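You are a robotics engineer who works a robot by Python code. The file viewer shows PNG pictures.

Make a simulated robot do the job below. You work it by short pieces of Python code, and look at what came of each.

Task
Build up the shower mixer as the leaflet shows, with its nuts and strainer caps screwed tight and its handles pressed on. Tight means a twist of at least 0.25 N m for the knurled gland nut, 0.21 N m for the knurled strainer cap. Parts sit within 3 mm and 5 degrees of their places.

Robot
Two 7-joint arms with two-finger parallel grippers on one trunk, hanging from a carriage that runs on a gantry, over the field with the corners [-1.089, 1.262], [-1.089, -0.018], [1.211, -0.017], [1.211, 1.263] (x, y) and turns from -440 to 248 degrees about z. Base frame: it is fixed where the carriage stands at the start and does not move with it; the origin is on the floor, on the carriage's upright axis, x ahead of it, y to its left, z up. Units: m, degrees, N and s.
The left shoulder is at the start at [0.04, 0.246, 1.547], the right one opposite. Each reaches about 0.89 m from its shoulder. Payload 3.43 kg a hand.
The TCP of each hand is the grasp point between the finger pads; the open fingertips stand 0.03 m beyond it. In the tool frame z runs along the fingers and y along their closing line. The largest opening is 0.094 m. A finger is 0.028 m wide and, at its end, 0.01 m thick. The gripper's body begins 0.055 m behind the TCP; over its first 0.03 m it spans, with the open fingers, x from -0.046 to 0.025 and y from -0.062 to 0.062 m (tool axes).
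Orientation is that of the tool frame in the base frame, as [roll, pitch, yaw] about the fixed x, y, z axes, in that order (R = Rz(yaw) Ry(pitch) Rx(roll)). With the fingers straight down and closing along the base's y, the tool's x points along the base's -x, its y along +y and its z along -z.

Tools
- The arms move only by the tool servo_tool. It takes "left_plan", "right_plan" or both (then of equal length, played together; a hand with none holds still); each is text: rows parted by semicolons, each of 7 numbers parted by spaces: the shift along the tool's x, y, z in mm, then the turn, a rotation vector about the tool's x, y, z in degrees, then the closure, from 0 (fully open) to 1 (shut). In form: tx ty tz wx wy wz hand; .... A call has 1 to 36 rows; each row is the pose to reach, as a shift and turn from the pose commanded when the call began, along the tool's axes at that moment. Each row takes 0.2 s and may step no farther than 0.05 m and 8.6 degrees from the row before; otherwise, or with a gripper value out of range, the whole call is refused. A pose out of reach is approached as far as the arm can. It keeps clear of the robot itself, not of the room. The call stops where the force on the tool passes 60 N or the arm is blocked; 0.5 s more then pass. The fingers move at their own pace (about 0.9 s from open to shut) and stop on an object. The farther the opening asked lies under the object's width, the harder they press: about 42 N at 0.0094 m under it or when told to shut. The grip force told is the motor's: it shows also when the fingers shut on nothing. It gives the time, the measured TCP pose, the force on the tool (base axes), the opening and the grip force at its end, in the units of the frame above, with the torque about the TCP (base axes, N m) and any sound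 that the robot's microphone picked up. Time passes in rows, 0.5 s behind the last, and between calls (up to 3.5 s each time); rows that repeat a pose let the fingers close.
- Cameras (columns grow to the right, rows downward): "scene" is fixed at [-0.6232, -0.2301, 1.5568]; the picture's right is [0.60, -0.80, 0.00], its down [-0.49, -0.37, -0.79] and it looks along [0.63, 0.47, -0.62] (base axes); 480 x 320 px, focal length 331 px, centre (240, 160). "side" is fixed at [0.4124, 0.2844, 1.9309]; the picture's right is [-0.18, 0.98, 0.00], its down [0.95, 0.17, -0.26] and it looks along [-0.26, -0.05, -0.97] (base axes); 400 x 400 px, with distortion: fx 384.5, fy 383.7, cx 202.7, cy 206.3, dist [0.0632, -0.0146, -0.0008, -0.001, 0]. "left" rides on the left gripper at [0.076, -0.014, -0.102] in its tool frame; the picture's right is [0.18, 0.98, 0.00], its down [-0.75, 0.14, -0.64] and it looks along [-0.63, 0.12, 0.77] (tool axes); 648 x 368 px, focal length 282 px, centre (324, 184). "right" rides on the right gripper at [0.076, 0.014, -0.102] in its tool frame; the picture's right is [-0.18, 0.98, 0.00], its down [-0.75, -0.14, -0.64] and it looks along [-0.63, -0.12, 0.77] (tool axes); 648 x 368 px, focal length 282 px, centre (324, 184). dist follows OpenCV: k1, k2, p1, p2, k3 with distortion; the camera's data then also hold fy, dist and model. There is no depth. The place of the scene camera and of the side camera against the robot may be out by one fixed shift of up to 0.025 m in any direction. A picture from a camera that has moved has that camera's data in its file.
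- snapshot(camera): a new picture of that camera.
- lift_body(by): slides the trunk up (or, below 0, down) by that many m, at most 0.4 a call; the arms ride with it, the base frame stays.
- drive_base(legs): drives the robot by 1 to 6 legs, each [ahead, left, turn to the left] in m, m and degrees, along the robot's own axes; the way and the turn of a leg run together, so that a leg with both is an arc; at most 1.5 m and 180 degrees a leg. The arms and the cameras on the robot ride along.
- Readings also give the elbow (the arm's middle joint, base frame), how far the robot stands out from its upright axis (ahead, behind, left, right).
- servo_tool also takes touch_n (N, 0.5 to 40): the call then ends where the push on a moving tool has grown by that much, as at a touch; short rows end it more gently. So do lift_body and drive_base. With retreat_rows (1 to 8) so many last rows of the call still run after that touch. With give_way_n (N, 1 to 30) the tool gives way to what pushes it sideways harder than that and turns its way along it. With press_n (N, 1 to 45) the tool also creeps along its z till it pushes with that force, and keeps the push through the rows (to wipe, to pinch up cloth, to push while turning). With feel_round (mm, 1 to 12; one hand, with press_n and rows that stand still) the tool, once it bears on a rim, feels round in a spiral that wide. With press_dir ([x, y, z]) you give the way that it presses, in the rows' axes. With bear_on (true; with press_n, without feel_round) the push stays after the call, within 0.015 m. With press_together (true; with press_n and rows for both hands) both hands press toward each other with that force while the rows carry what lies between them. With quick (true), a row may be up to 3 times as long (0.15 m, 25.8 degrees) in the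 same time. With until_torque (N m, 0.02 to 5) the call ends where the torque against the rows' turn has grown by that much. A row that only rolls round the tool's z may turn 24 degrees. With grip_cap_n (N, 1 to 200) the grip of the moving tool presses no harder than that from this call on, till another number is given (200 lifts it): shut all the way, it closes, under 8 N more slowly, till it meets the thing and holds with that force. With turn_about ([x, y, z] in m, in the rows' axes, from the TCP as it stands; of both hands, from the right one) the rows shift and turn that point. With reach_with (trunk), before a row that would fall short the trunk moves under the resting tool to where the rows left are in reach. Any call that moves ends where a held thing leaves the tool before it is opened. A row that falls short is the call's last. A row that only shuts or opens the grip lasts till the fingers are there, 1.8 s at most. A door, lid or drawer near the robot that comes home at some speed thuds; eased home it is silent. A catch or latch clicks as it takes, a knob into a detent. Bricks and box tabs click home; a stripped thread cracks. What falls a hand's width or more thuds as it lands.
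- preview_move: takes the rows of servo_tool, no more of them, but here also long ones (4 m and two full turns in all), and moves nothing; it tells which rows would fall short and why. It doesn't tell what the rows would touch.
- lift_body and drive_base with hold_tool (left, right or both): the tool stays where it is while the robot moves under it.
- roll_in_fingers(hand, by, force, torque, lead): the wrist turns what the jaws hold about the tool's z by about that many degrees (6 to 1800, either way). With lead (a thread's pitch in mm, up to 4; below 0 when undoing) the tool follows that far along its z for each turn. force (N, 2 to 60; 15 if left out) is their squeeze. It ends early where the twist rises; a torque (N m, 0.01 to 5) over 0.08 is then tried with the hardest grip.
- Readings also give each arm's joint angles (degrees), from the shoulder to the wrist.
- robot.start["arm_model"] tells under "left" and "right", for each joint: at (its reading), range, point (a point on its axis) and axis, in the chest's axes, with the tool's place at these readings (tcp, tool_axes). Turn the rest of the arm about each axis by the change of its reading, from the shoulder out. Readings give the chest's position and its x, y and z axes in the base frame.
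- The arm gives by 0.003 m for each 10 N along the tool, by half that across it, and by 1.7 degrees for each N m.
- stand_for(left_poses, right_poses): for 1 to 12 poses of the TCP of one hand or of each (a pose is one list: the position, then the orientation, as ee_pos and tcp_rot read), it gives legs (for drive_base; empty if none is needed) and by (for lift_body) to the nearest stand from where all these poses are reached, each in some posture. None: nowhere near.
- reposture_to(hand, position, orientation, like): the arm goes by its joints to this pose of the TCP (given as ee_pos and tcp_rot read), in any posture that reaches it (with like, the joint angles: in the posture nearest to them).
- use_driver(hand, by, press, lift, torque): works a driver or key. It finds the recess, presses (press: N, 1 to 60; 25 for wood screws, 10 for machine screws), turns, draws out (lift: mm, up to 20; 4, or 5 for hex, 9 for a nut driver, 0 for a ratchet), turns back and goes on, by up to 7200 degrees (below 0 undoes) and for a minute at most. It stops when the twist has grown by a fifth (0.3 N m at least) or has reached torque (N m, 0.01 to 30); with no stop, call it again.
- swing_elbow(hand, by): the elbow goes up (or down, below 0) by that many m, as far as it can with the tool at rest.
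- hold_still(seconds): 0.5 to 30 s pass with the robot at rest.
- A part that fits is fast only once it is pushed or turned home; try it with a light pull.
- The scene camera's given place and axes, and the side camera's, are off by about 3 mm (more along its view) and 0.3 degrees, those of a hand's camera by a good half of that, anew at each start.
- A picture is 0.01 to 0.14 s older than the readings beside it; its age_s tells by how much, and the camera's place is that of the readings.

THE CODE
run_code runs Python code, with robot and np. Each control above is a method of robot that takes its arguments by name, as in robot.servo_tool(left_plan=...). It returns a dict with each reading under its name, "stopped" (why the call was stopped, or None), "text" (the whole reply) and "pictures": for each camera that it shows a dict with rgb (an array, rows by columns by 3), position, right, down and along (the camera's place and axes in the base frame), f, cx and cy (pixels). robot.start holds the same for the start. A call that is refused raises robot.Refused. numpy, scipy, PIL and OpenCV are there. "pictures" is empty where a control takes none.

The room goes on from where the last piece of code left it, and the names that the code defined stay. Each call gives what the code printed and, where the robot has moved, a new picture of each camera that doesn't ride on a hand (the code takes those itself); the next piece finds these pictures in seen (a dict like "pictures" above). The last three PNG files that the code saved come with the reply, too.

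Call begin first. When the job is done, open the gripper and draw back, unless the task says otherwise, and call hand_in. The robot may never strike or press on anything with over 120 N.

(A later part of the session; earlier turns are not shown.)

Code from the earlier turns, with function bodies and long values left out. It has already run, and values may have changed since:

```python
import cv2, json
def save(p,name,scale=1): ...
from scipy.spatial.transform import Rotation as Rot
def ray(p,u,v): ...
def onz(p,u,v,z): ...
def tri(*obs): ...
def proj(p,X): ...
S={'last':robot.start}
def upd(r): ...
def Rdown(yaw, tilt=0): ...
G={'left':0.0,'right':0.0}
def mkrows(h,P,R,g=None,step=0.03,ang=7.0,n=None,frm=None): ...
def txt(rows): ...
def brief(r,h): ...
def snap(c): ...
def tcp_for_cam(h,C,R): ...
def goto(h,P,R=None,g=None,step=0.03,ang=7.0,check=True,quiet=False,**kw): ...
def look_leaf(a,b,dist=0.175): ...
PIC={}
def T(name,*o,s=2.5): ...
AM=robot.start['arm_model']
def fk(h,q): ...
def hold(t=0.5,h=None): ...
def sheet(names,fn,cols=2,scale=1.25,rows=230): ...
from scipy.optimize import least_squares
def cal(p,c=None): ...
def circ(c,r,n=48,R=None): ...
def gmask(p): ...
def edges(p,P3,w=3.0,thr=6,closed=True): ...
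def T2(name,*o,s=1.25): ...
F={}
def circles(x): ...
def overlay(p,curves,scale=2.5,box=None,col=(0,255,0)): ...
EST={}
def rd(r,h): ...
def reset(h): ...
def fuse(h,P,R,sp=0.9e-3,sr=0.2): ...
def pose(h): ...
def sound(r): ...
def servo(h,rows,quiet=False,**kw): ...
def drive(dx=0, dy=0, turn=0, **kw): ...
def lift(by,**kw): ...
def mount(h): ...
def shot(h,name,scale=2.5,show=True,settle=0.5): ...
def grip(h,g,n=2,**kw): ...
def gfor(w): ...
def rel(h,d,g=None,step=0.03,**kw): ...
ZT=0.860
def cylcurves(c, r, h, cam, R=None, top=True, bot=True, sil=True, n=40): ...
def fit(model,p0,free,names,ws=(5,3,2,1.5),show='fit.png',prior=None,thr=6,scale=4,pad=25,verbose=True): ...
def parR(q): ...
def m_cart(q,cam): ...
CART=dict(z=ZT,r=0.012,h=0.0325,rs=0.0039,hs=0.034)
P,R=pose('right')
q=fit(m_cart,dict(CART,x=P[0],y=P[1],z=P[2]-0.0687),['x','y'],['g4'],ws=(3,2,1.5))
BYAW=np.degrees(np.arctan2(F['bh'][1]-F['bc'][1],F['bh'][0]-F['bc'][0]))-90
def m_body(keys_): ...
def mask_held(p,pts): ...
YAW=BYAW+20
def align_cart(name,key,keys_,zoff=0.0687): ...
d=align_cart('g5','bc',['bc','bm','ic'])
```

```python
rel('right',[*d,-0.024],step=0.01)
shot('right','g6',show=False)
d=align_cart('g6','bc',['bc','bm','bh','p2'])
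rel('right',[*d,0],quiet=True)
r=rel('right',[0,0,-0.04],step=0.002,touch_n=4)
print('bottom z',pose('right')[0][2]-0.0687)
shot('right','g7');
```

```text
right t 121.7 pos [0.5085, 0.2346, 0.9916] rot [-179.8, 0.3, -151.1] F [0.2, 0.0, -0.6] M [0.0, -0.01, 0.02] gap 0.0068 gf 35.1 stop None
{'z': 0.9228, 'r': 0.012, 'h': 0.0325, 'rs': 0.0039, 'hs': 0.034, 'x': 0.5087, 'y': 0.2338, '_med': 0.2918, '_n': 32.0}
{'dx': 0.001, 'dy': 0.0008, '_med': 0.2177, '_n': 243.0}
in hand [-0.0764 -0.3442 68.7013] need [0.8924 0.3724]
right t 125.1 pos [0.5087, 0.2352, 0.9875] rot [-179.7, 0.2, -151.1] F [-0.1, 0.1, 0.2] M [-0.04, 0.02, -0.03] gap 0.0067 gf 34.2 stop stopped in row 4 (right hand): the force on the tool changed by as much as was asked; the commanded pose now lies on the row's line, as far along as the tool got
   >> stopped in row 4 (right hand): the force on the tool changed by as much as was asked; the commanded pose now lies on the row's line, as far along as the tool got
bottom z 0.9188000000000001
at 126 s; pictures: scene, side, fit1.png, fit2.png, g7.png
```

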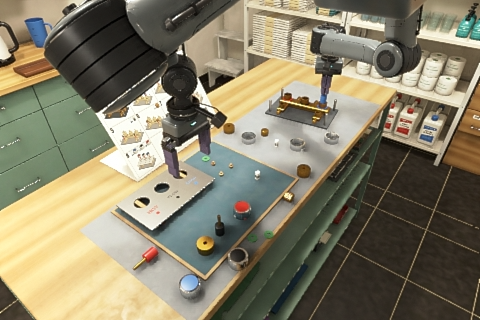

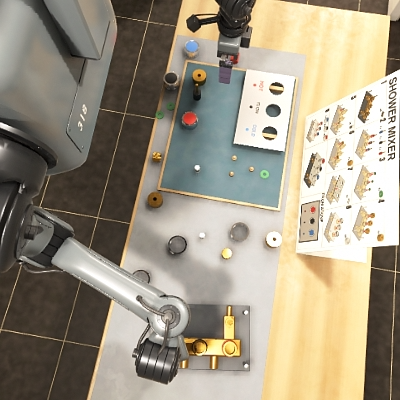

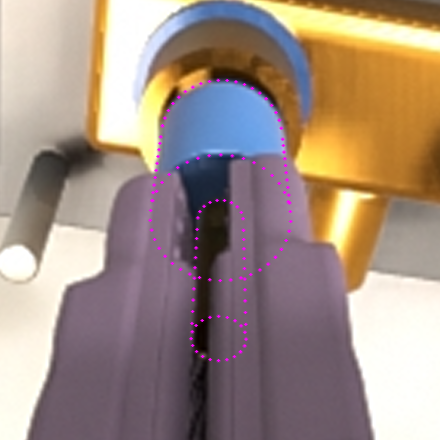

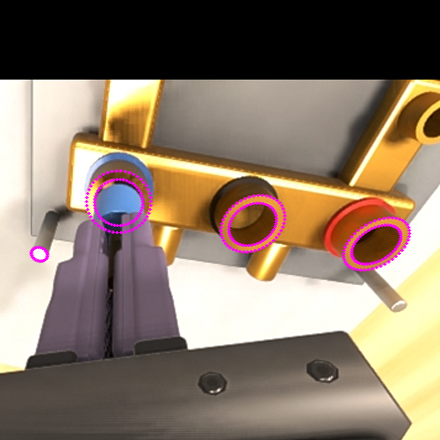

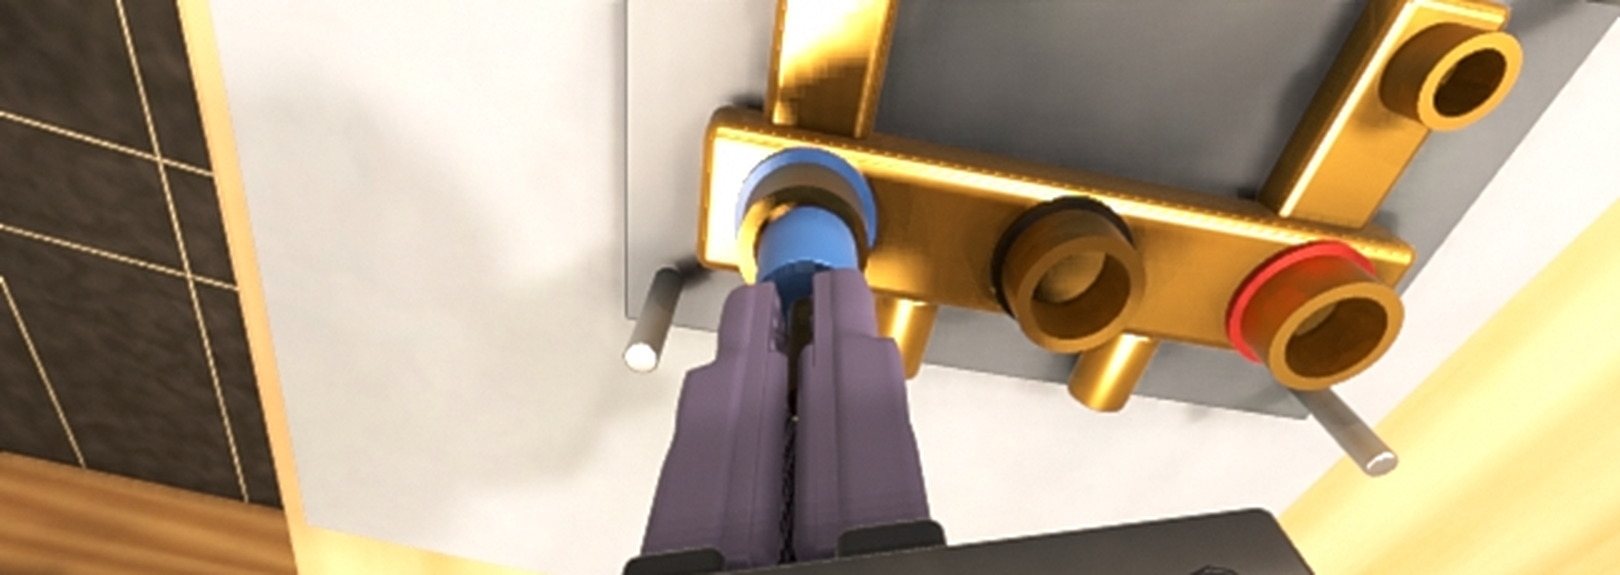

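```python
def zoom(name,box,fn,s=8):
    p=PIC[name];save(p['rgb'][box[1]:box[3],box[0]:box[2]],fn,s)
zoom('g7',(270,45,380,135),'z.png',10)
for n in('g5','g6','g7'):
    p=PIC[n];P,R=p['tcp'];c=P+R.apply([0,0,0.0687]);mask_held(p,[circ(c,0.012),circ(c+[0,0,0.0325],0.012)])
    print(n,c);qb=fit(m_body(['bc','bm','bh','ih','p2','p3']),dict(dx=0,dy=0,dz=0),['dx','dy','dz'],[n],ws=(3,2,1.5),show=None)
```

```text
g5 [0.5092 0.2324 0.947 ]
{'dx': 0.0002, 'dy': 0.0004, 'dz': 0.0006, '_med': 0.1596, '_n': 334.0}
g6 [0.5085 0.234  0.9228]
{'dx': 0.0009, 'dy': 0.0005, 'dz': 0.0005, '_med': 0.2039, '_n': 300.0}
g7 [0.5089 0.2348 0.919 ]
{'dx': 0.0005, 'dy': 0.0, 'dz': 0.0005, '_med': 0.1888, '_n': 291.0}
at 126 s; pictures: z.png
```

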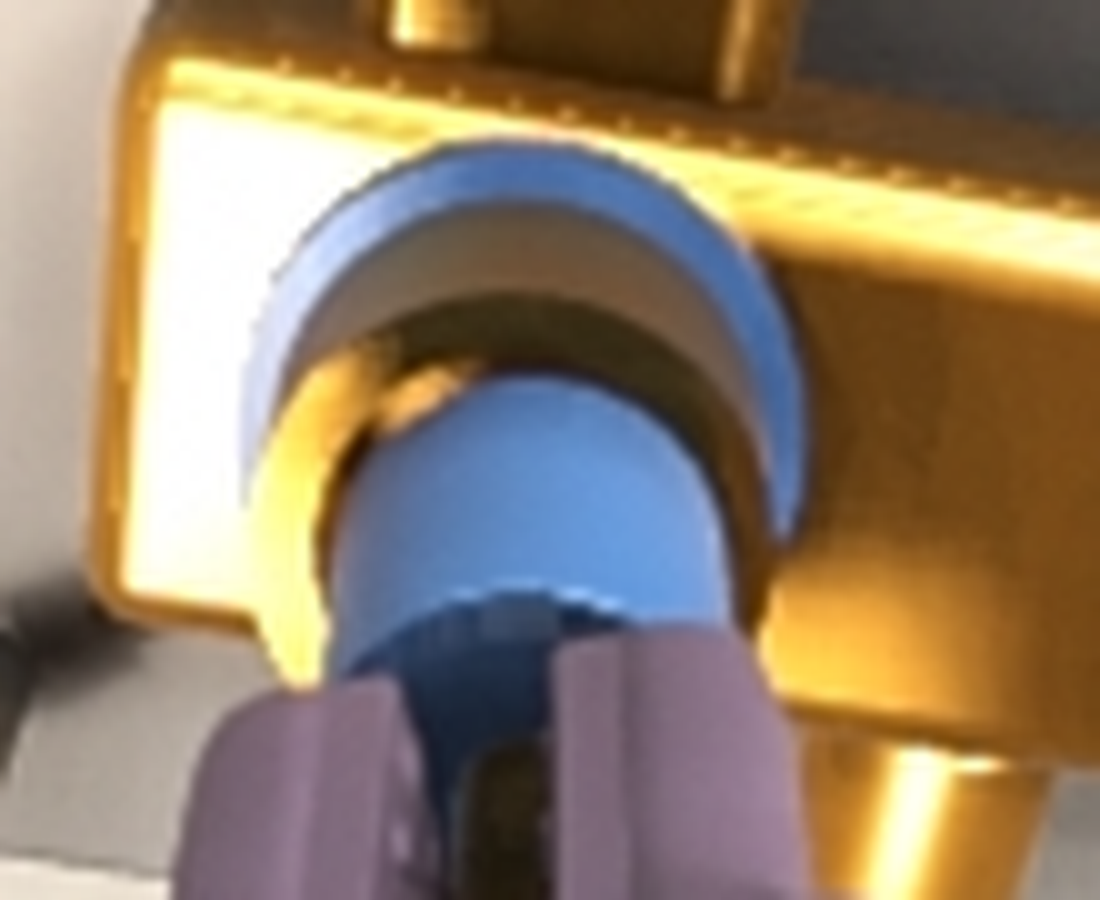

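```python
for k in F: F[k]=F[k]+[0.0003,0.0002,0.0005]
rel('right',[0.0,-0.0013,0.001],quiet=True)
shot('right','g8',show=False)
d=align_cart('g8','bc',['bc','bm','bh','ih','p2','p3'])
r=rel('right',[0,0,-0.035],step=0.001,touch_n=4)
print('bottom z',pose('right')[0][2]-0.0687)
shot('right','g9',show=False);zoom('g9',(270,45,380,150),'z.png',7)
```

```text
{'z': 0.9196, 'r': 0.012, 'h': 0.0325, 'rs': 0.0039, 'hs': 0.034, 'x': 0.5078, 'y': 0.2328, '_med': 0.2953, '_n': 35.0}
{'dx': 0.0001, 'dy': -0.0006, '_med': 0.2118, '_n': 283.0}
in hand [ 0.8879 -0.146  68.6971] need [1.1014 0.1758]
  [reset right [-0.3338  0.7796 24.3598] [ 0.0962 -0.0258  0.0013] ]
right t 129.6 pos [0.5078, 0.2343, 0.9777] rot [-179.8, 0.3, -151.1] F [0.5, 0.5, -0.3] M [0.0, 0.0, -0.03] gap 0.0067 gf 33.5 stop None
   >> right hand out of reach, approached as far as the arm can: row 15 (row 15: the arm would meet the robot's body; short by 0.004 m and 0.0 degrees)
bottom z 0.909
at 130 s; pictures: scene, side, fit1.png, fit2.png, z.png
```

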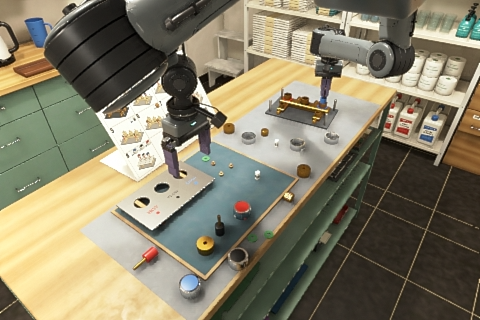

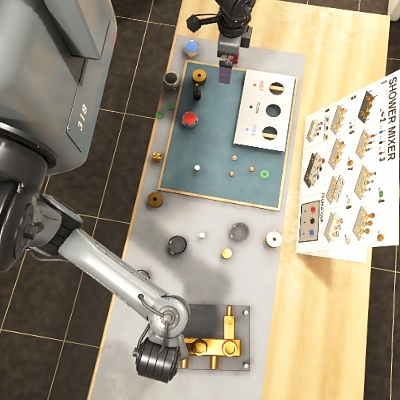

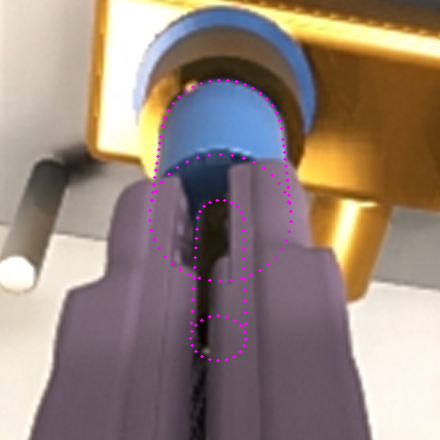

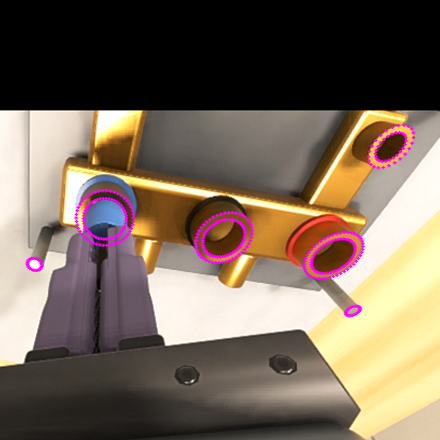

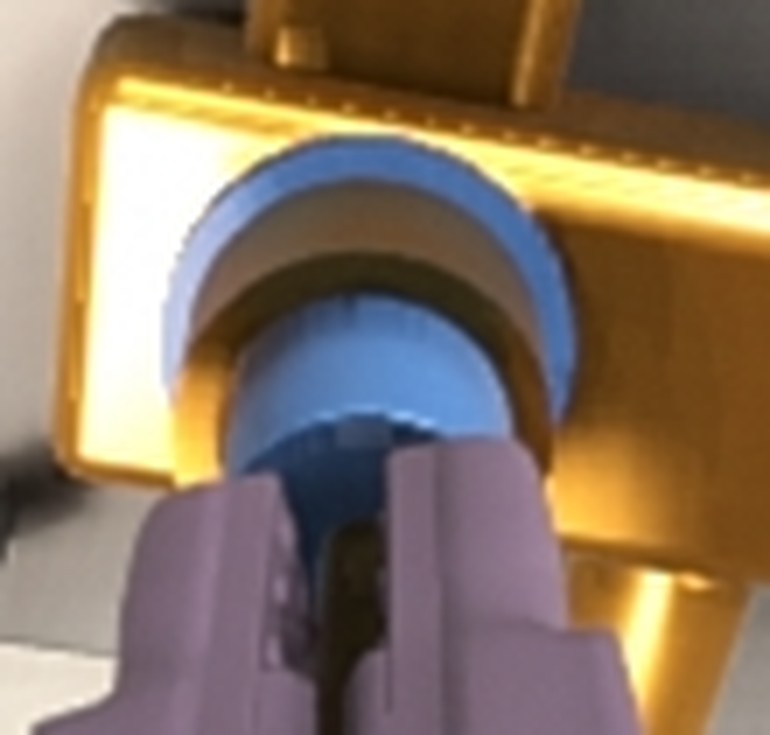

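```python
def swing(h,by):
    r=upd(robot.swing_elbow(hand=h,by=by));sound(r);brief(r,h);print(r[h+'_joint angles'],r[h+'_elbow']);fuse(h,*rd(r,h));return r
print(S['last']['right_joint angles'],S['last']['right_elbow'])
swing('right',0.04)
r=rel('right',[0,0,-0.025],step=0.001,touch_n=4)
print('bottom z',pose('right')[0][2]-0.0687)
shot('right','g9',show=False);zoom('g9',(270,45,380,150),'z.png',7)
```

```text
[-15.1, -12.3, 25.4, 107.2, 68.3, -85.1, -33.3] [0.3045, -0.0156, 1.2144]
   >> right hand out of reach, approached as far as the arm can: row 1
right t 130.6 pos [0.5077, 0.2343, 0.9777] rot [-179.8, 0.3, -151.1] F [0.7, -0.3, -0.2] M [0.01, 0.0, 0.0] gap 0.0067 gf 33.8 stop None
[-15.1, -12.3, 25.4, 107.2, 68.4, -85.1, -33.3] [0.3045, -0.0156, 1.2144]
  [reset right [-0.3948  0.3252 24.7485] [ 0.0255 -0.0479  0.0193] ]
right t 131.6 pos [0.5077, 0.2344, 0.9777] rot [-179.8, 0.3, -151.1] F [0.3, -0.2, 0.3] M [0.03, 0.03, 0.04] gap 0.0067 gf 34.4 stop None
   >> right hand out of reach, approached as far as the arm can: row 4 (row 4: the arm would meet the robot's body; short by 0.003 m and 0.0 degrees)
bottom z 0.909
at 132 s; pictures: scene, side, z.png
```

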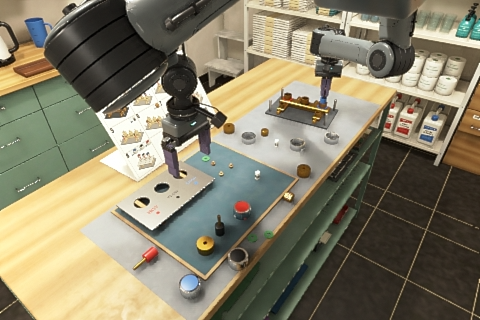

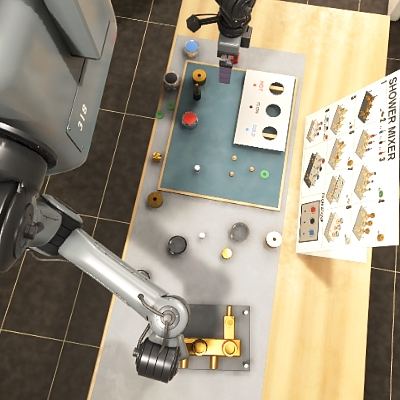

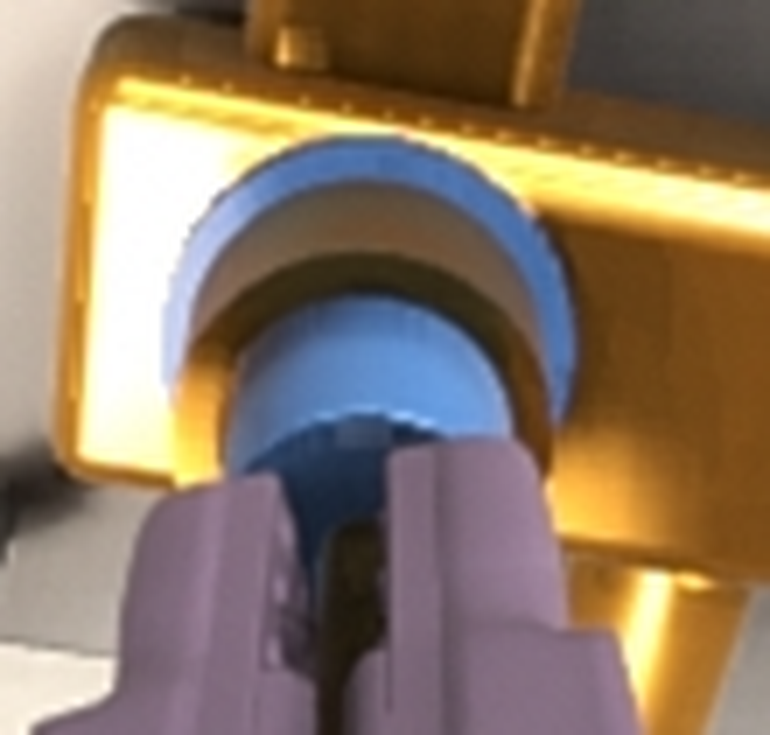

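```python
r=lift(-0.025,touch_n=4);brief(r,'right')
print('bottom z',pose('right')[0][2]-0.0687)
shot('right','g9',show=False);zoom('g9',(270,45,380,150),'z.png',7)
```

```text
>> stopped: the force on the tool changed by as much as was asked; the commanded pose is now the measured one
chest [0.121, 0.001, 1.5323] the force on the tool changed by as much as was asked; the commanded pose is now the measured one [-0.208, 0.2518, 1.079] [0.508, 0.2342, 0.966]
right t 133.7 pos [0.508, 0.2342, 0.966] rot [-179.8, 0.2, -151.1] F [-0.1, -0.1, 1.8] M [0.05, 0.01, 0.04] gap 0.0067 gf 33.7 stop the force on the tool changed by as much as was asked; the commanded pose is now the measured one
bottom z 0.8973
at 134 s; pictures: scene, side, z.png
```

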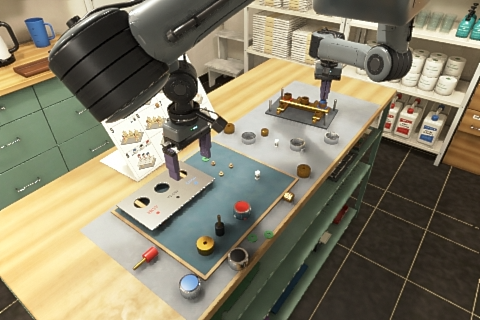

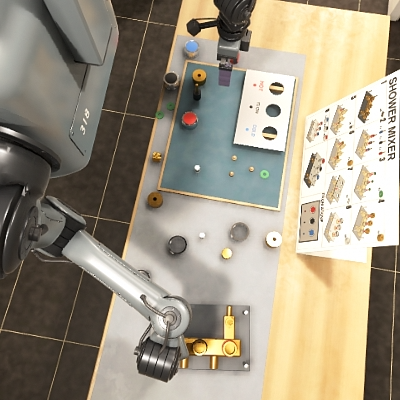

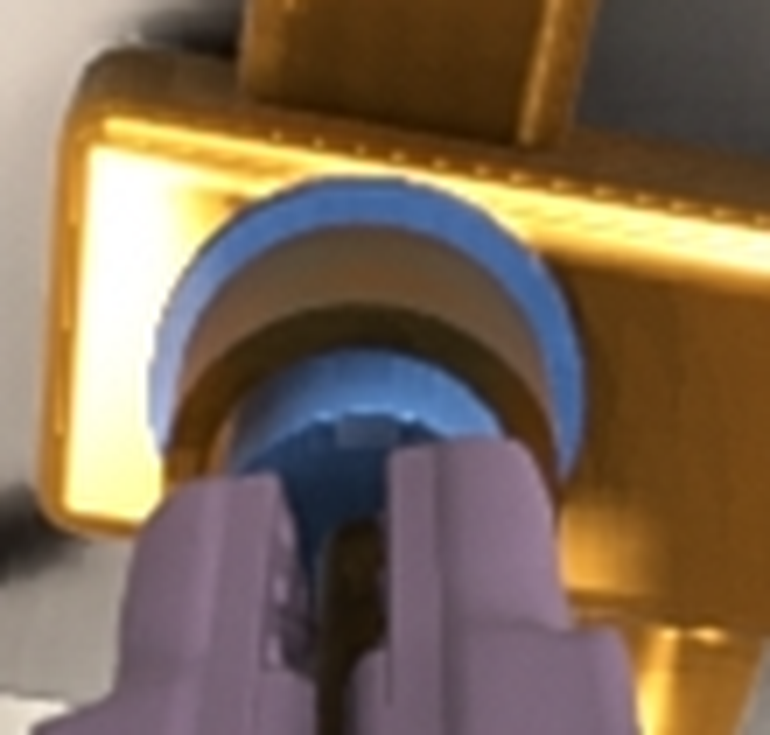

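```python
r=lift(-0.005,touch_n=12);brief(r,'right')
grip('right',gfor(0.03))
lift(0.09)
shot('right','g10')
def m_floor(q,cam): return [(circ([F['bm'][0]+q['dx'],F['bm'][1]+q['dy'],q['z']],0.0127),True)]
q=fit(m_floor,dict(dx=0,dy=0,z=0.897),['z'],['d8','d2','d7'],ws=(4,3,2))
```

```text
>> stopped: the force on the tool changed by as much as was asked; the commanded pose is now the measured one
chest [0.1202, 0.0009, 1.5293] the force on the tool changed by as much as was asked; the commanded pose is now the measured one [-0.2092, 0.2516, 1.0756] [0.5084, 0.2342, 0.966]
right t 135.3 pos [0.5084, 0.2342, 0.966] rot [-179.8, 0.3, -151.1] F [0.1, 0.6, 2.4] M [0.02, 0.0, 0.02] gap 0.0067 gf 33.9 stop the force on the tool changed by as much as was asked; the commanded pose is now the measured one
right t 136.2 pos [0.508, 0.2345, 0.966] rot [-179.8, 0.3, -151.1] F [0.1, 0.1, 0.4] M [-0.04, 0.0, 0.01] gap 0.0296 gf 0.0 stop None
chest [0.1201, -0.0006, 1.6204] None [-0.2078, 0.251, 1.1654] [0.5082, 0.2345, 1.0559]
{'dx': 0.0, 'dy': 0.0, 'z': 0.8968, '_med': 0.8912, '_n': 98.0}
at 138 s; pictures: scene, side, g10.png, fit.png
```

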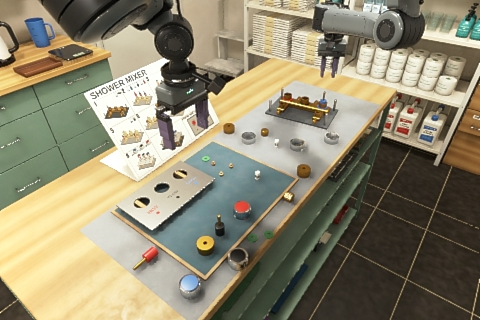

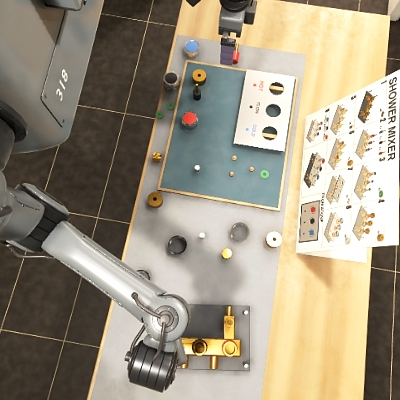

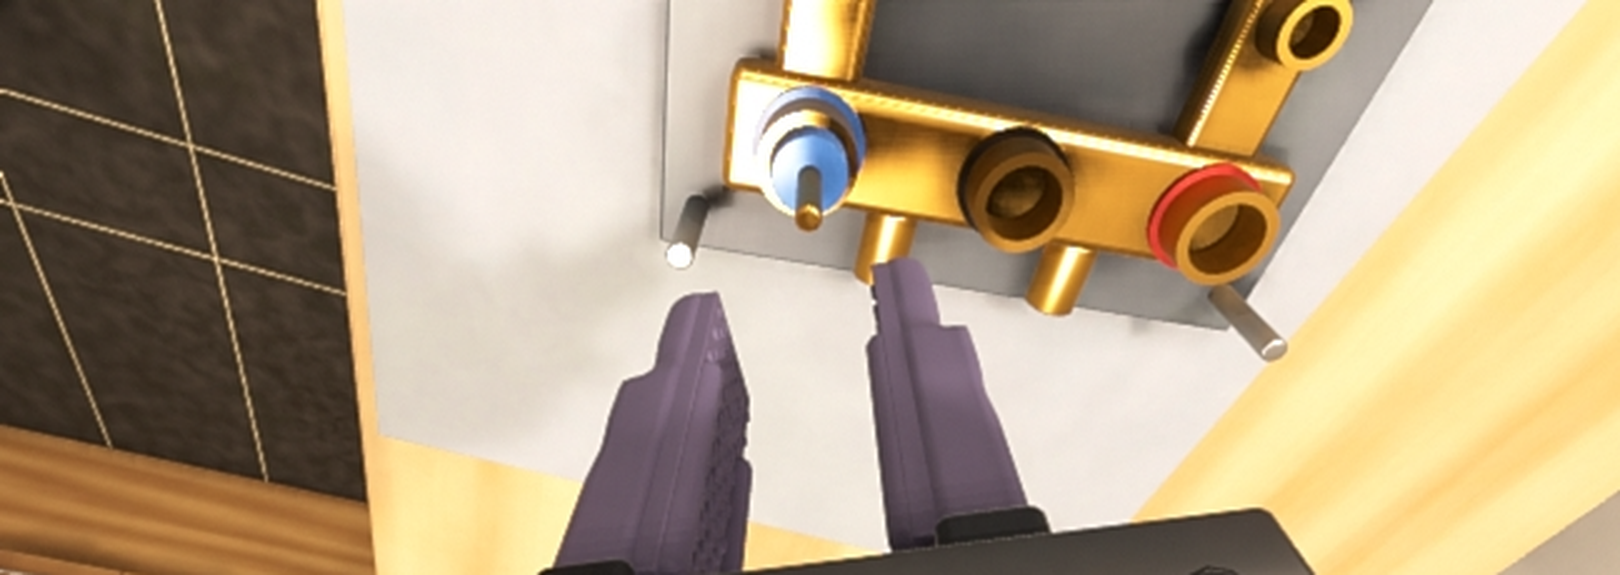

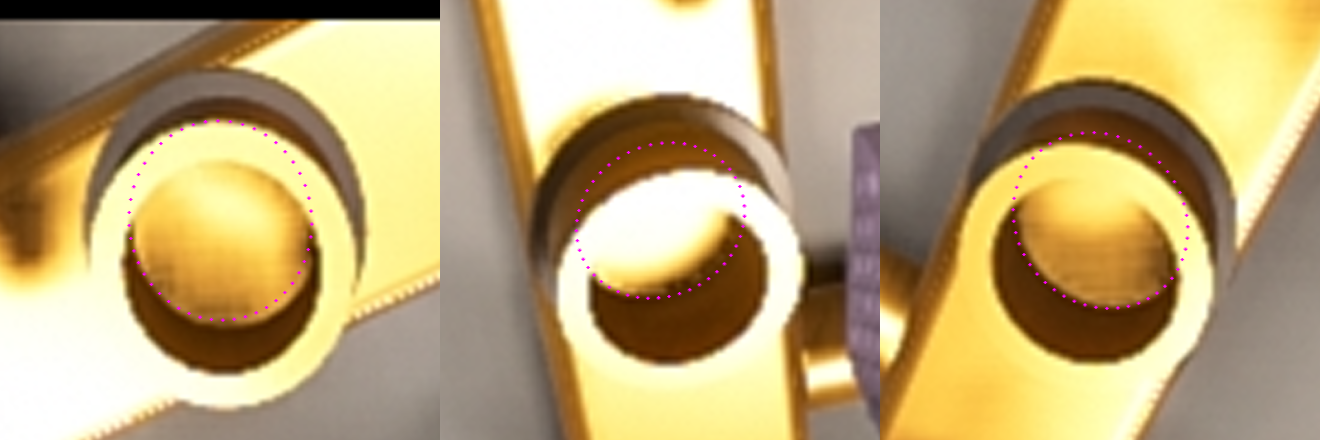

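```python
goto('right',[0.42,0.22,1.03],Rdown(70));print(S['last']['right_joint angles'])
swing('right',0.07)
goto('left',[-0.12,0.27,1.17],Rdown(90))
drive(dx=-0.5)
goto('right',[-0.22,0.16,1.0],Rdown(90),g=0.0);print(S['last']['right_joint angles'])
shot('right','h0');
```

```text
PREVIEW: right hand would fall short: row 1, 2, 3, 4, 5, 6 (row 1: the arm would meet the robot's body; short by 0.012 m and 5.0 degrees; another posture of the arm reaches the last pose; with reach_with the robot looks for a place from which the rows are in reach)
[-15.0, -11.6, 24.7, 107.1, 71.2, -85.6, -35.2]
   >> right hand out of reach, approached as far as the arm can: row 1
right t 138.8 pos [0.5081, 0.2347, 1.0561] rot [-179.8, 0.3, -151.1] F [-0.4, 0.1, -0.2] M [0.01, 0.0, -0.02] gap 0.0296 gf 0.0 stop None
[-15.0, -11.5, 24.7, 107.1, 71.2, -85.6, -35.2] [0.3119, -0.0111, 1.2889]
left t 139.9 pos [-0.1221, 0.2704, 1.1703] rot [179.8, 0.0, -89.7] F [-0.5, 0.2, -0.2] M [0.0, -0.02, 0.0] gap 0.0937 gf 0.1 stop None
base [-0.3835, -0.0064, 92.1] None [-0.6317, 0.2631, 1.1703] [-0.0006, 0.2343, 1.0572]
PREVIEW: right hand would fall short: row 1, 2, 3, 4, 5, 6, 7, 8, 9 (row 1: the arm would meet the robot's body; short by 0.022 m and 6.0 degrees; another posture of the arm reaches the last pose; with reach_with the robot looks for a place from which the rows are in reach)
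[-15.1, -11.5, 24.5, 107.1, 71.4, -85.7, -35.2]
at 144 s; pictures: scene, side, h0.png
```

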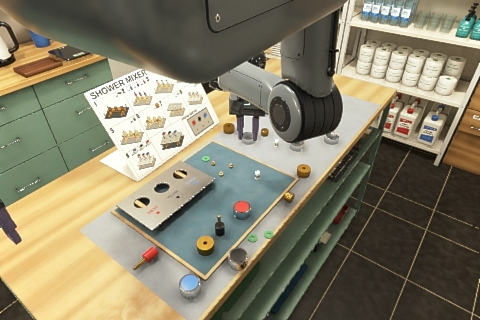

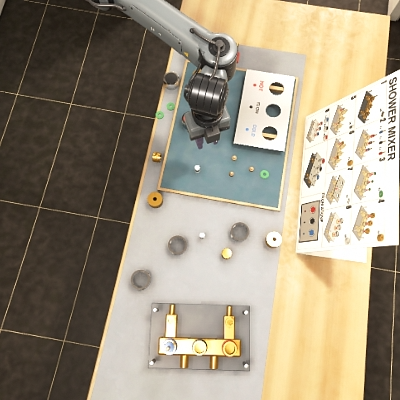

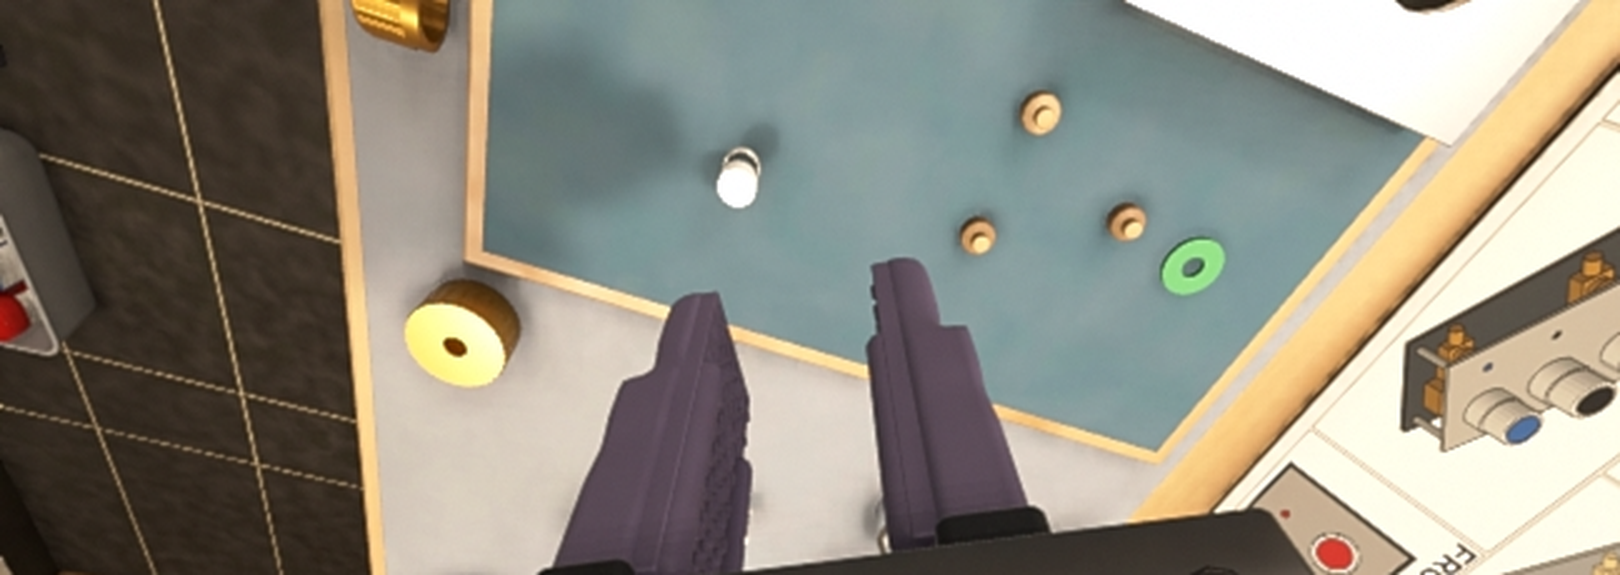

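```python
def chest():
    r=S['last'];return np.array(r['chest position']),np.array(r['chest axes']).T
def ik(h,P,R,q0=None,base=None,pref=None):
    cp,C=chest() if base is None else base
    Pc=C.T@(np.asarray(P)-cp);Rc=C.T@R.as_matrix();rg=np.array(AM[h]['range'])
    pref=np.array([0,35,0,90,0,-50,0.]) if pref is None else np.array(pref,float)
    Wt=np.array([0.3,1.0,0.4,0.1,0.8,1.2,0.25])/3000
    def f(q):
        p,Rm,_,_=fk(h,q);return np.r_[(p-Pc)*10,Rot.from_matrix(Rm@Rc.T).as_rotvec()*3,(q-pref)*Wt]
    best=None
    for qq in ([q0] if q0 is not None else [[0,35,-30,90,0,-50,60],[0,35,30,90,0,-50,-30],[-20,20,0,90,-30,-60,0]]):
        s=least_squares(f,np.clip(qq,rg[:,0]+4,rg[:,1]-4),bounds=(rg[:,0]+3,rg[:,1]-3))
        if best is None or s.cost<best.cost: best=s
    return best.x.round(1),round(float(np.linalg.norm(best.fun[:6])),4)
def mkbase(x,y,hd,z=1.62): return np.array([x,y,z]),Rot.from_euler('z',hd,degrees=True).as_matrix()
def repost(h,P,R,like=None):
    if like is None: like,e=ik(h,P,R);print('like',like,e)
    r=upd(robot.reposture_to(hand=h,position=[float(v) for v in P],orientation=[float(v) for v in R.as_euler('xyz',degrees=True)],like=[float(v) for v in like]))
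    reset(h);sound(r);brief(r,h);print(r[h+'_joint angles'],r[h+'_elbow']);return r
for b in [(0.12,0,90),(0.25,0,90),(0.35,0,90),(0.45,0,90),(0.45,0.05,135),(0.6,0.05,135)]:
    print(b,[ik('right',[0.497,0.307,0.96],Rdown(y),base=mkbase(*b)) for y in(10,100)])
repost('right',[-0.1,0.22,1.06],Rdown(80))
```

```text
(0.12, 0, 90) [(array([-12.5,  -0.1,  23.2,  85.1, -16.5, -72.8,  73. ]), 0.0002), (array([-10.4,  28.7,  -3.6,  80.1, -52.4, -54.5,  46.2]), 0.0002)]
(0.25, 0, 90) [(array([-16.7,   3.5,  -1.2,  89.5,  -9.9, -72.5,  91.6]), 0.0001), (array([-15.5,   8.4,  -3.7,  88.8, -22.6, -71.3,  17.4]), 0.0002)]
(0.35, 0, 90) [(array([-12.9,   5.6, -20.2,  87.4,  -2.5, -73.3, 103.3]), 0.0001), (array([-11.4,   8.6, -21.7,  87.1, -12.4, -72.9,  24.9]), 0.0001)]
(0.45, 0, 90) [(array([ -5.3,   3.2, -36.3,  80.1,   2.2, -73.9, 114.3]), 0.0001), (array([ -3.6,   5.3, -37.6,  80. ,  -7. , -73.8,  34.5]), 0.0001)]
(0.45, 0.05, 135) [(array([-38. ,  14.8, -15.2, 103.4,  -4.1, -63. , 149.6]), 0.0001), (array([-35.4,  21.4, -20. , 103.2, -10.1, -62.5,  72.6]), 0.0001)]
(0.6, 0.05, 135) [(array([-17.2,   8.1, -30.2,  91.2,   6.1, -72.2, 150.2]), 0.0001), (array([-15.5,  11. , -31.7,  91.2,  -3. , -72.3,  71.2]), 0.0001)]
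like [-35.1  -9.2  12.8 118.7   0.1 -82.5  -3.6] 0.0003
right t 145.8 pos [-0.1011, 0.2201, 1.06] rot [180.0, 0.1, -100.1] F [0.4, 0.1, 1.3] M [-0.01, -0.03, 0.03] gap 0.0296 gf 0.0 stop None
[-35.2, -9.0, 11.5, 118.7, 4.6, -82.5, -6.8] [-0.1832, -0.1243, 1.3286]
at 146 s; pictures: scene, side
```

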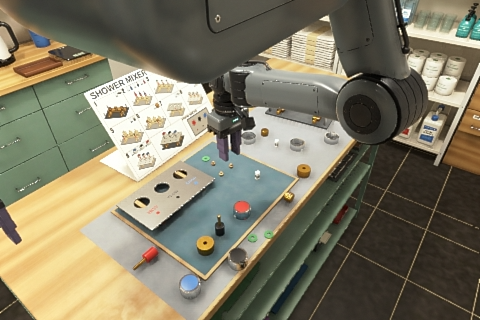

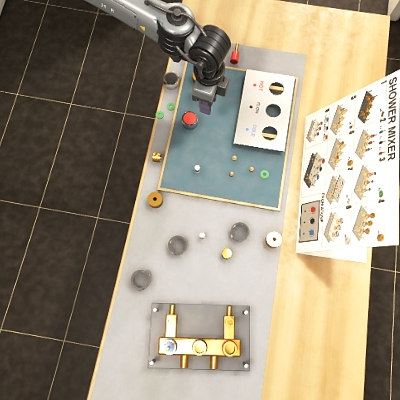

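```python
def J(h='right'): print(S['last'][h+'_joint angles'])
goto('right',[-0.22,0.16,1.0],Rdown(100),g=0.0);J()
shot('right','h0')
goto('right',[-0.22,0.16,0.99],Rdown(45),g=0.0);J()
shot('right','h1');
```

```text
right t 147.3 pos [-0.2211, 0.1581, 1.001] rot [-179.6, -0.1, -79.9] F [0.2, -0.3, -0.6] M [-0.05, 0.0, -0.02] gap 0.0939 gf 0.0 stop None
[-37.4, 13.6, -24.5, 110.1, 14.9, -70.3, 5.5]
right t 149.8 pos [-0.2177, 0.1603, 0.989] rot [180.0, -0.3, -135.2] F [0.0, 0.0, 0.1] M [-0.02, 0.01, 0.01] gap 0.0939 gf 0.1 stop None
[-40.0, -5.1, -13.3, 106.9, 30.3, -65.4, 26.4]
at 150 s; pictures: scene, side, h0.png, h1.png
```

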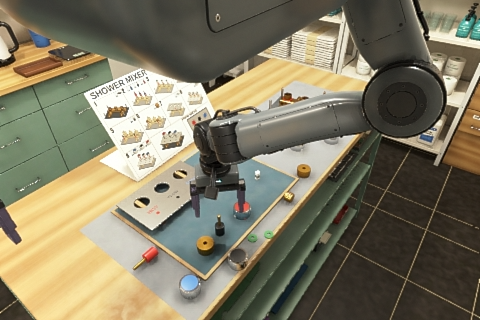

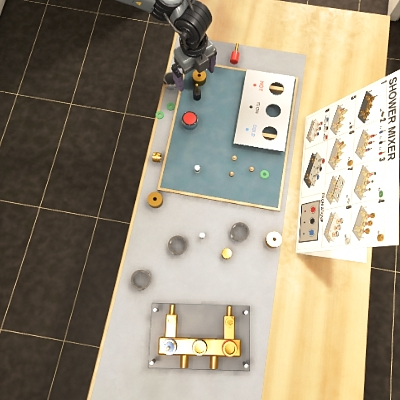

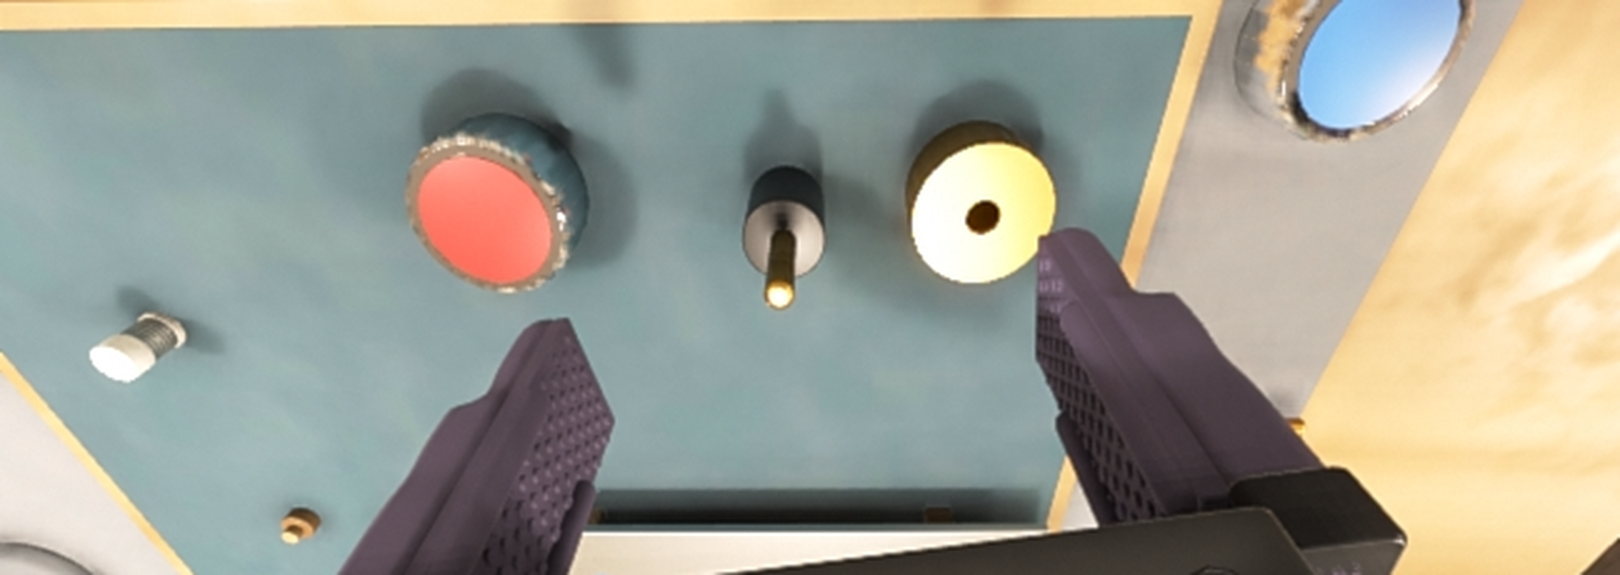

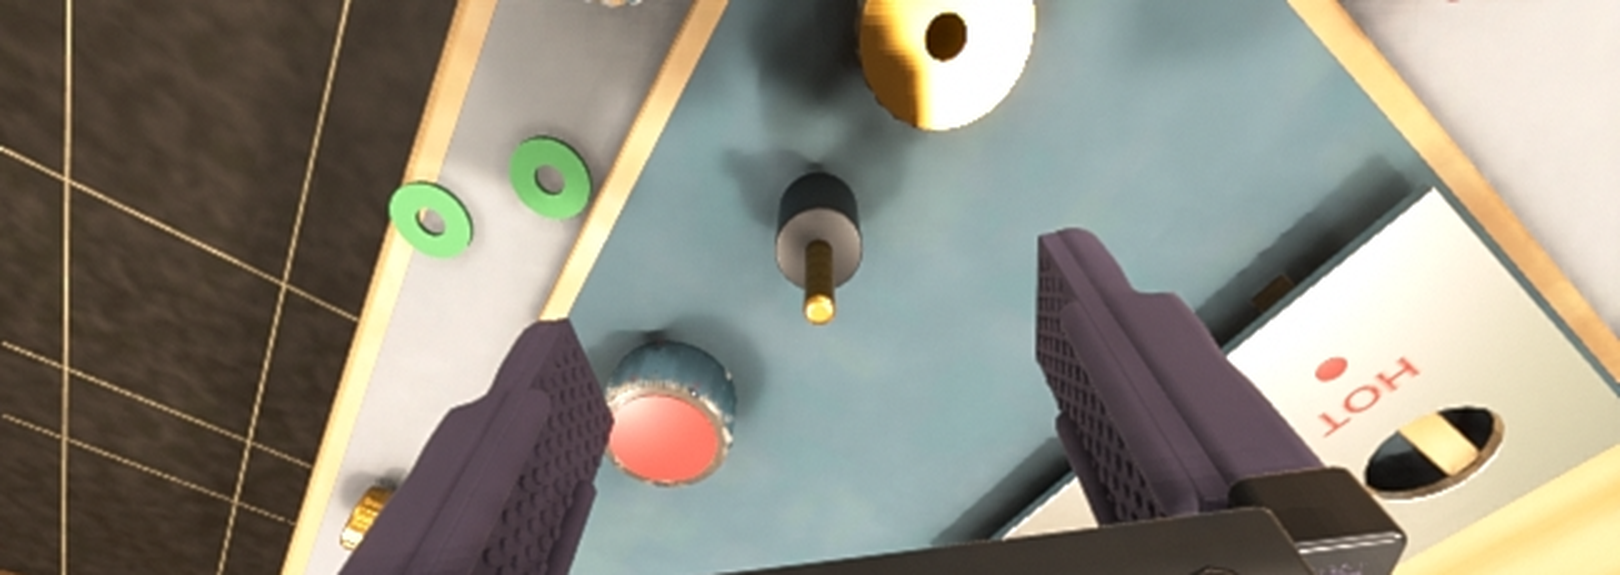

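```python
def tc(*o,s=2.5):
    X,e=tri(*[(cal(PIC[n]),u/s,v/s) for n,u,v in o]);print(X,e);return X
X=tc(('h0',780,293),('h1',819,308))
qk=fit(m_cart,dict(CART,x=X[0],y=X[1],z=X[2]-0.0665),['x','y','z'],['h0','h1'],show='fit1.png')
def m_nut(q,cam):
    c=np.array([q['x'],q['y'],q['z']]);R=parR(q)
    return cylcurves(c,q['r'],q['h'],cam,R)+[(circ(c+R.apply([0,0,q['h']]),q['ri'],20,R),True)]
X=tc(('h0',983,216),('h1',946,37),('g0',1421,310))
qn=fit(m_nut,dict(x=X[0],y=X[1],z=qk['z'],h=X[2]-qk['z'],r=0.021,ri=0.005),['x','y','h','r','ri'],['h0','h1','g0'],show='fit2.png')
def m_wash(q,cam):
    c=np.array([q['x'],q['y'],q['z']]);R=parR(q)
    return [(circ(c,q['r'],40,R),True),(circ(c,q['ri'],20,R),True)]
X=tc(('h1',549,178),('g0',1069,105))
qw=fit(m_wash,dict(x=X[0],y=X[1],z=X[2],r=0.0135,ri=0.005),['x','y','z','r','ri'],['h1','g0','a5'],show='fit3.png')
```

```text
[-0.2135  0.1673  0.933 ] [0.8, 0.8]
{'z': 0.8654, 'r': 0.012, 'h': 0.0325, 'rs': 0.0039, 'hs': 0.034, 'x': -0.2132, 'y': 0.1675, '_med': 0.4994, '_n': 223.0}
[-0.2736  0.1633  0.8925] [0.8, 1.1, 0.6]
{'x': -0.2732, 'y': 0.1639, 'z': 0.8654, 'h': 0.028, 'r': 0.0209, 'ri': 0.0051, '_med': 0.3195, '_n': 209.0}
[-0.1722  0.0922  0.862 ] [0.8, 0.8]
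{'x': -0.1724, 'y': 0.0923, 'z': 0.8632, 'r': 0.0124, 'ri': 0.0046, '_med': 0.2397, '_n': 167.0}
at 150 s; pictures: fit1.png, fit2.png, fit3.png
```

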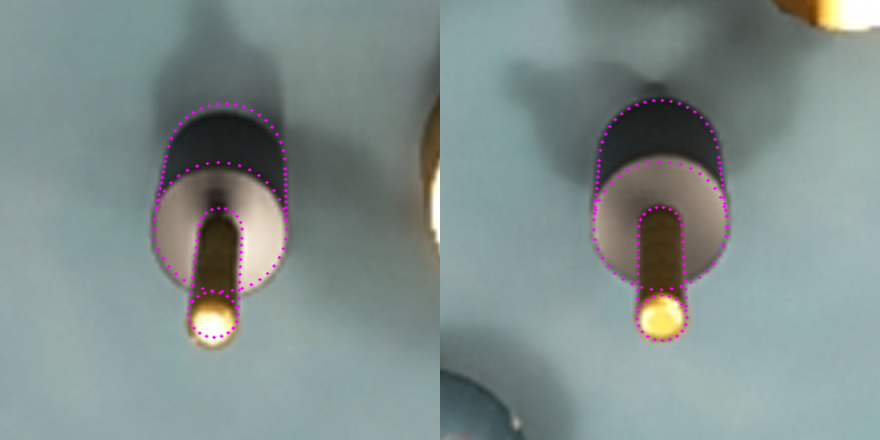

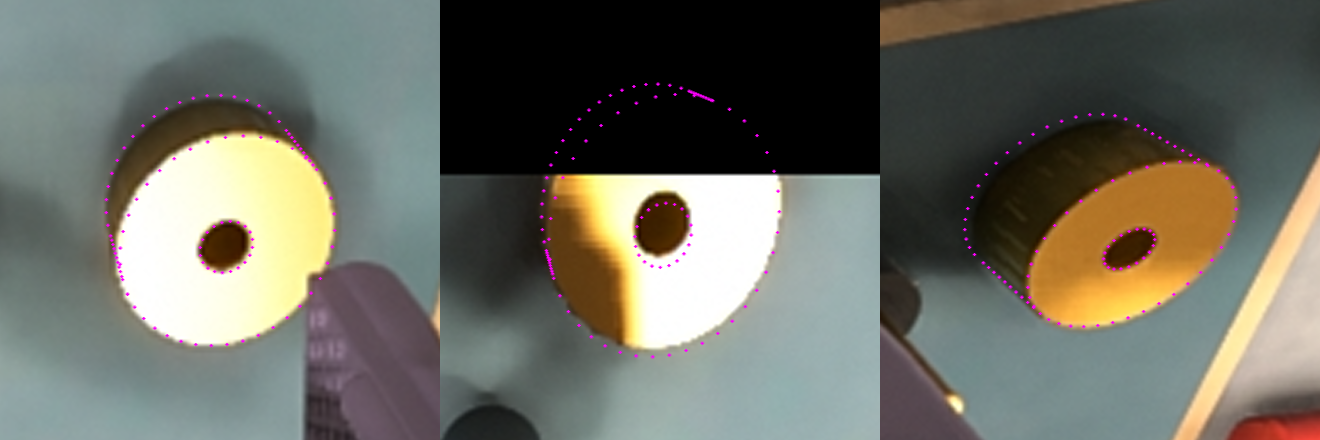

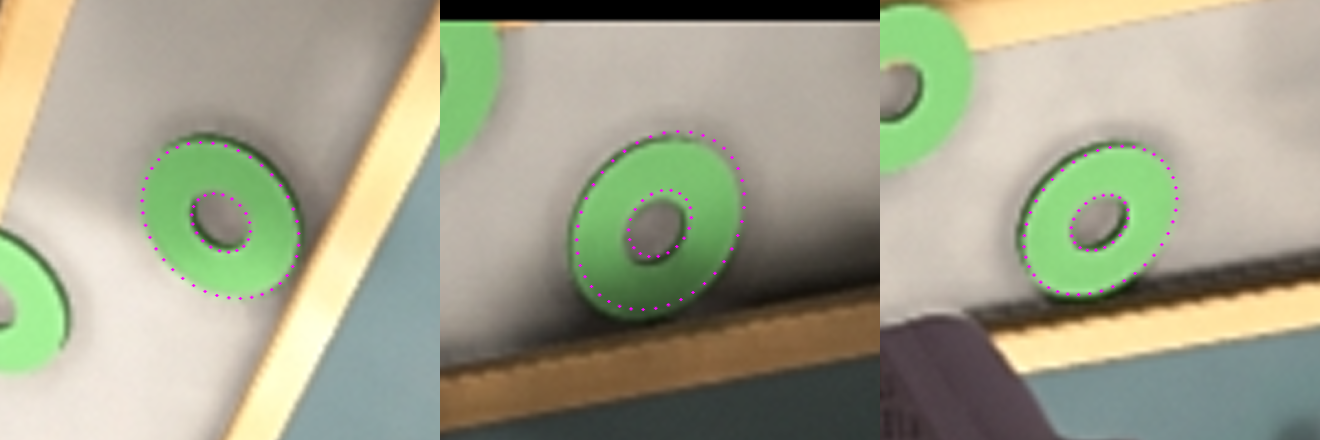

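```python
def servo(h,rows,quiet=False,**kw):
    r=upd(robot.servo_tool(**{h+'_plan':txt(rows)},**kw)); G[h]=rows[-1][6]
    if r['stopped'] or 'out of reach' in r['text'] or any(k in kw for k in('press_n','give_way_n','turn_about','reach_with')): reset(h)
    else:
        e=EST[h];d=np.array(rows[-1][:3])/1000;w=np.array(rows[-1][3:6])
        e['P']=e['P']+e['R'].apply(d);e['R']=e['R']*Rot.from_rotvec(w,degrees=True)
        e['vp']+=(0.15e-3)**2+(np.linalg.norm(d)*0.01)**2+(np.linalg.norm(w)*2e-5)**2;e['vr']+=0.03**2+(np.linalg.norm(w)*0.004)**2+np.linalg.norm(d)**2
        if np.linalg.norm(d)>2e-4 or np.linalg.norm(w)>0.1: fuse(h,*rd(r,h),sp=0.7e-3,sr=0.15)
    if not quiet or r['stopped']: brief(r,h)
    sound(r)
    return r
class Fail(Exception): pass
def goto(h,P,R=None,g=None,step=0.03,ang=7.0,check=True,quiet=False,**kw):
    if R is None: R=pose(h)[1]
    rows=mkrows(h,P,R,g,step,ang)
    if check:
        t=robot.preview_move(**{h+'_plan':txt(rows)})['text']
        if 'would fall short' in t: raise Fail(t)
    return servo(h,rows,quiet=quiet,**kw)
ZTR=0.868
def pick_cart(x,y,z,yaw,tag):
    goto('right',[x,y,z+0.105],Rdown(yaw),g=gfor(0.035),quiet=True);grip('right',gfor(0.035),quiet=True)
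    shot('right',tag+'a',show=False)
    q=fit(m_cart,dict(CART,x=x,y=y,z=z),['x','y'],[tag+'a'],show=None)
    goto('right',[q['x'],q['y'],z+0.0687],Rdown(yaw),step=0.01,quiet=True)
    shot('right',tag+'b',show=False)
    q=fit(m_cart,dict(CART,x=q['x'],y=q['y'],z=z),['x','y'],[tag+'b'],ws=(3,2,1.5),show='fit1.png')
    d=np.array([q['x'],q['y']])-pose('right')[0][:2];print('off',d*1000)
    if np.linalg.norm(d)>0.003: raise Fail('off')
    if np.linalg.norm(d)>0.0004: rel('right',[*d,0],quiet=True)
    grip('right',1.0,grip_cap_n=25)
    rel('right',[0,0,0.075]);J()
    shot('right',tag+'c',show=False);P,R=pose('right');b=P+R.apply([0,0,0.0687])
    q=fit(m_cart,dict(CART,x=b[0],y=b[1],z=b[2]),['x','y'],[tag+'c'],ws=(3,2,1.5),show='fit2.png')
pick_cart(qk['x'],qk['y'],ZTR,80,'k')
```

```text
{'z': 0.868, 'r': 0.012, 'h': 0.0325, 'rs': 0.0039, 'hs': 0.034, 'x': -0.2134, 'y': 0.1667, '_med': 0.3138, '_n': 125.0}
{'z': 0.868, 'r': 0.012, 'h': 0.0325, 'rs': 0.0039, 'hs': 0.034, 'x': -0.213, 'y': 0.167, '_med': 0.317, '_n': 126.0}
off [0.4246 0.0343]
right t 157.6 pos [-0.2122, 0.1676, 0.9361] rot [180.0, 0.0, -100.0] F [0.7, -0.8, 0.6] M [-0.01, 0.0, 0.01] gap 0.0071 gf 32.7 stop None
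right t 158.8 pos [-0.2133, 0.1681, 1.0116] rot [180.0, 0.0, -100.0] F [-0.4, -0.5, -0.4] M [-0.01, -0.02, 0.0] gap 0.0071 gf 33.2 stop None
[-39.2, 7.7, -19.4, 112.0, 20.3, -71.5, 12.6]
{'z': 0.9436, 'r': 0.012, 'h': 0.0325, 'rs': 0.0039, 'hs': 0.034, 'x': -0.2125, 'y': 0.168, '_med': 0.2766, '_n': 39.0}
at 159 s; pictures: scene, side, fit1.png, fit2.png
```

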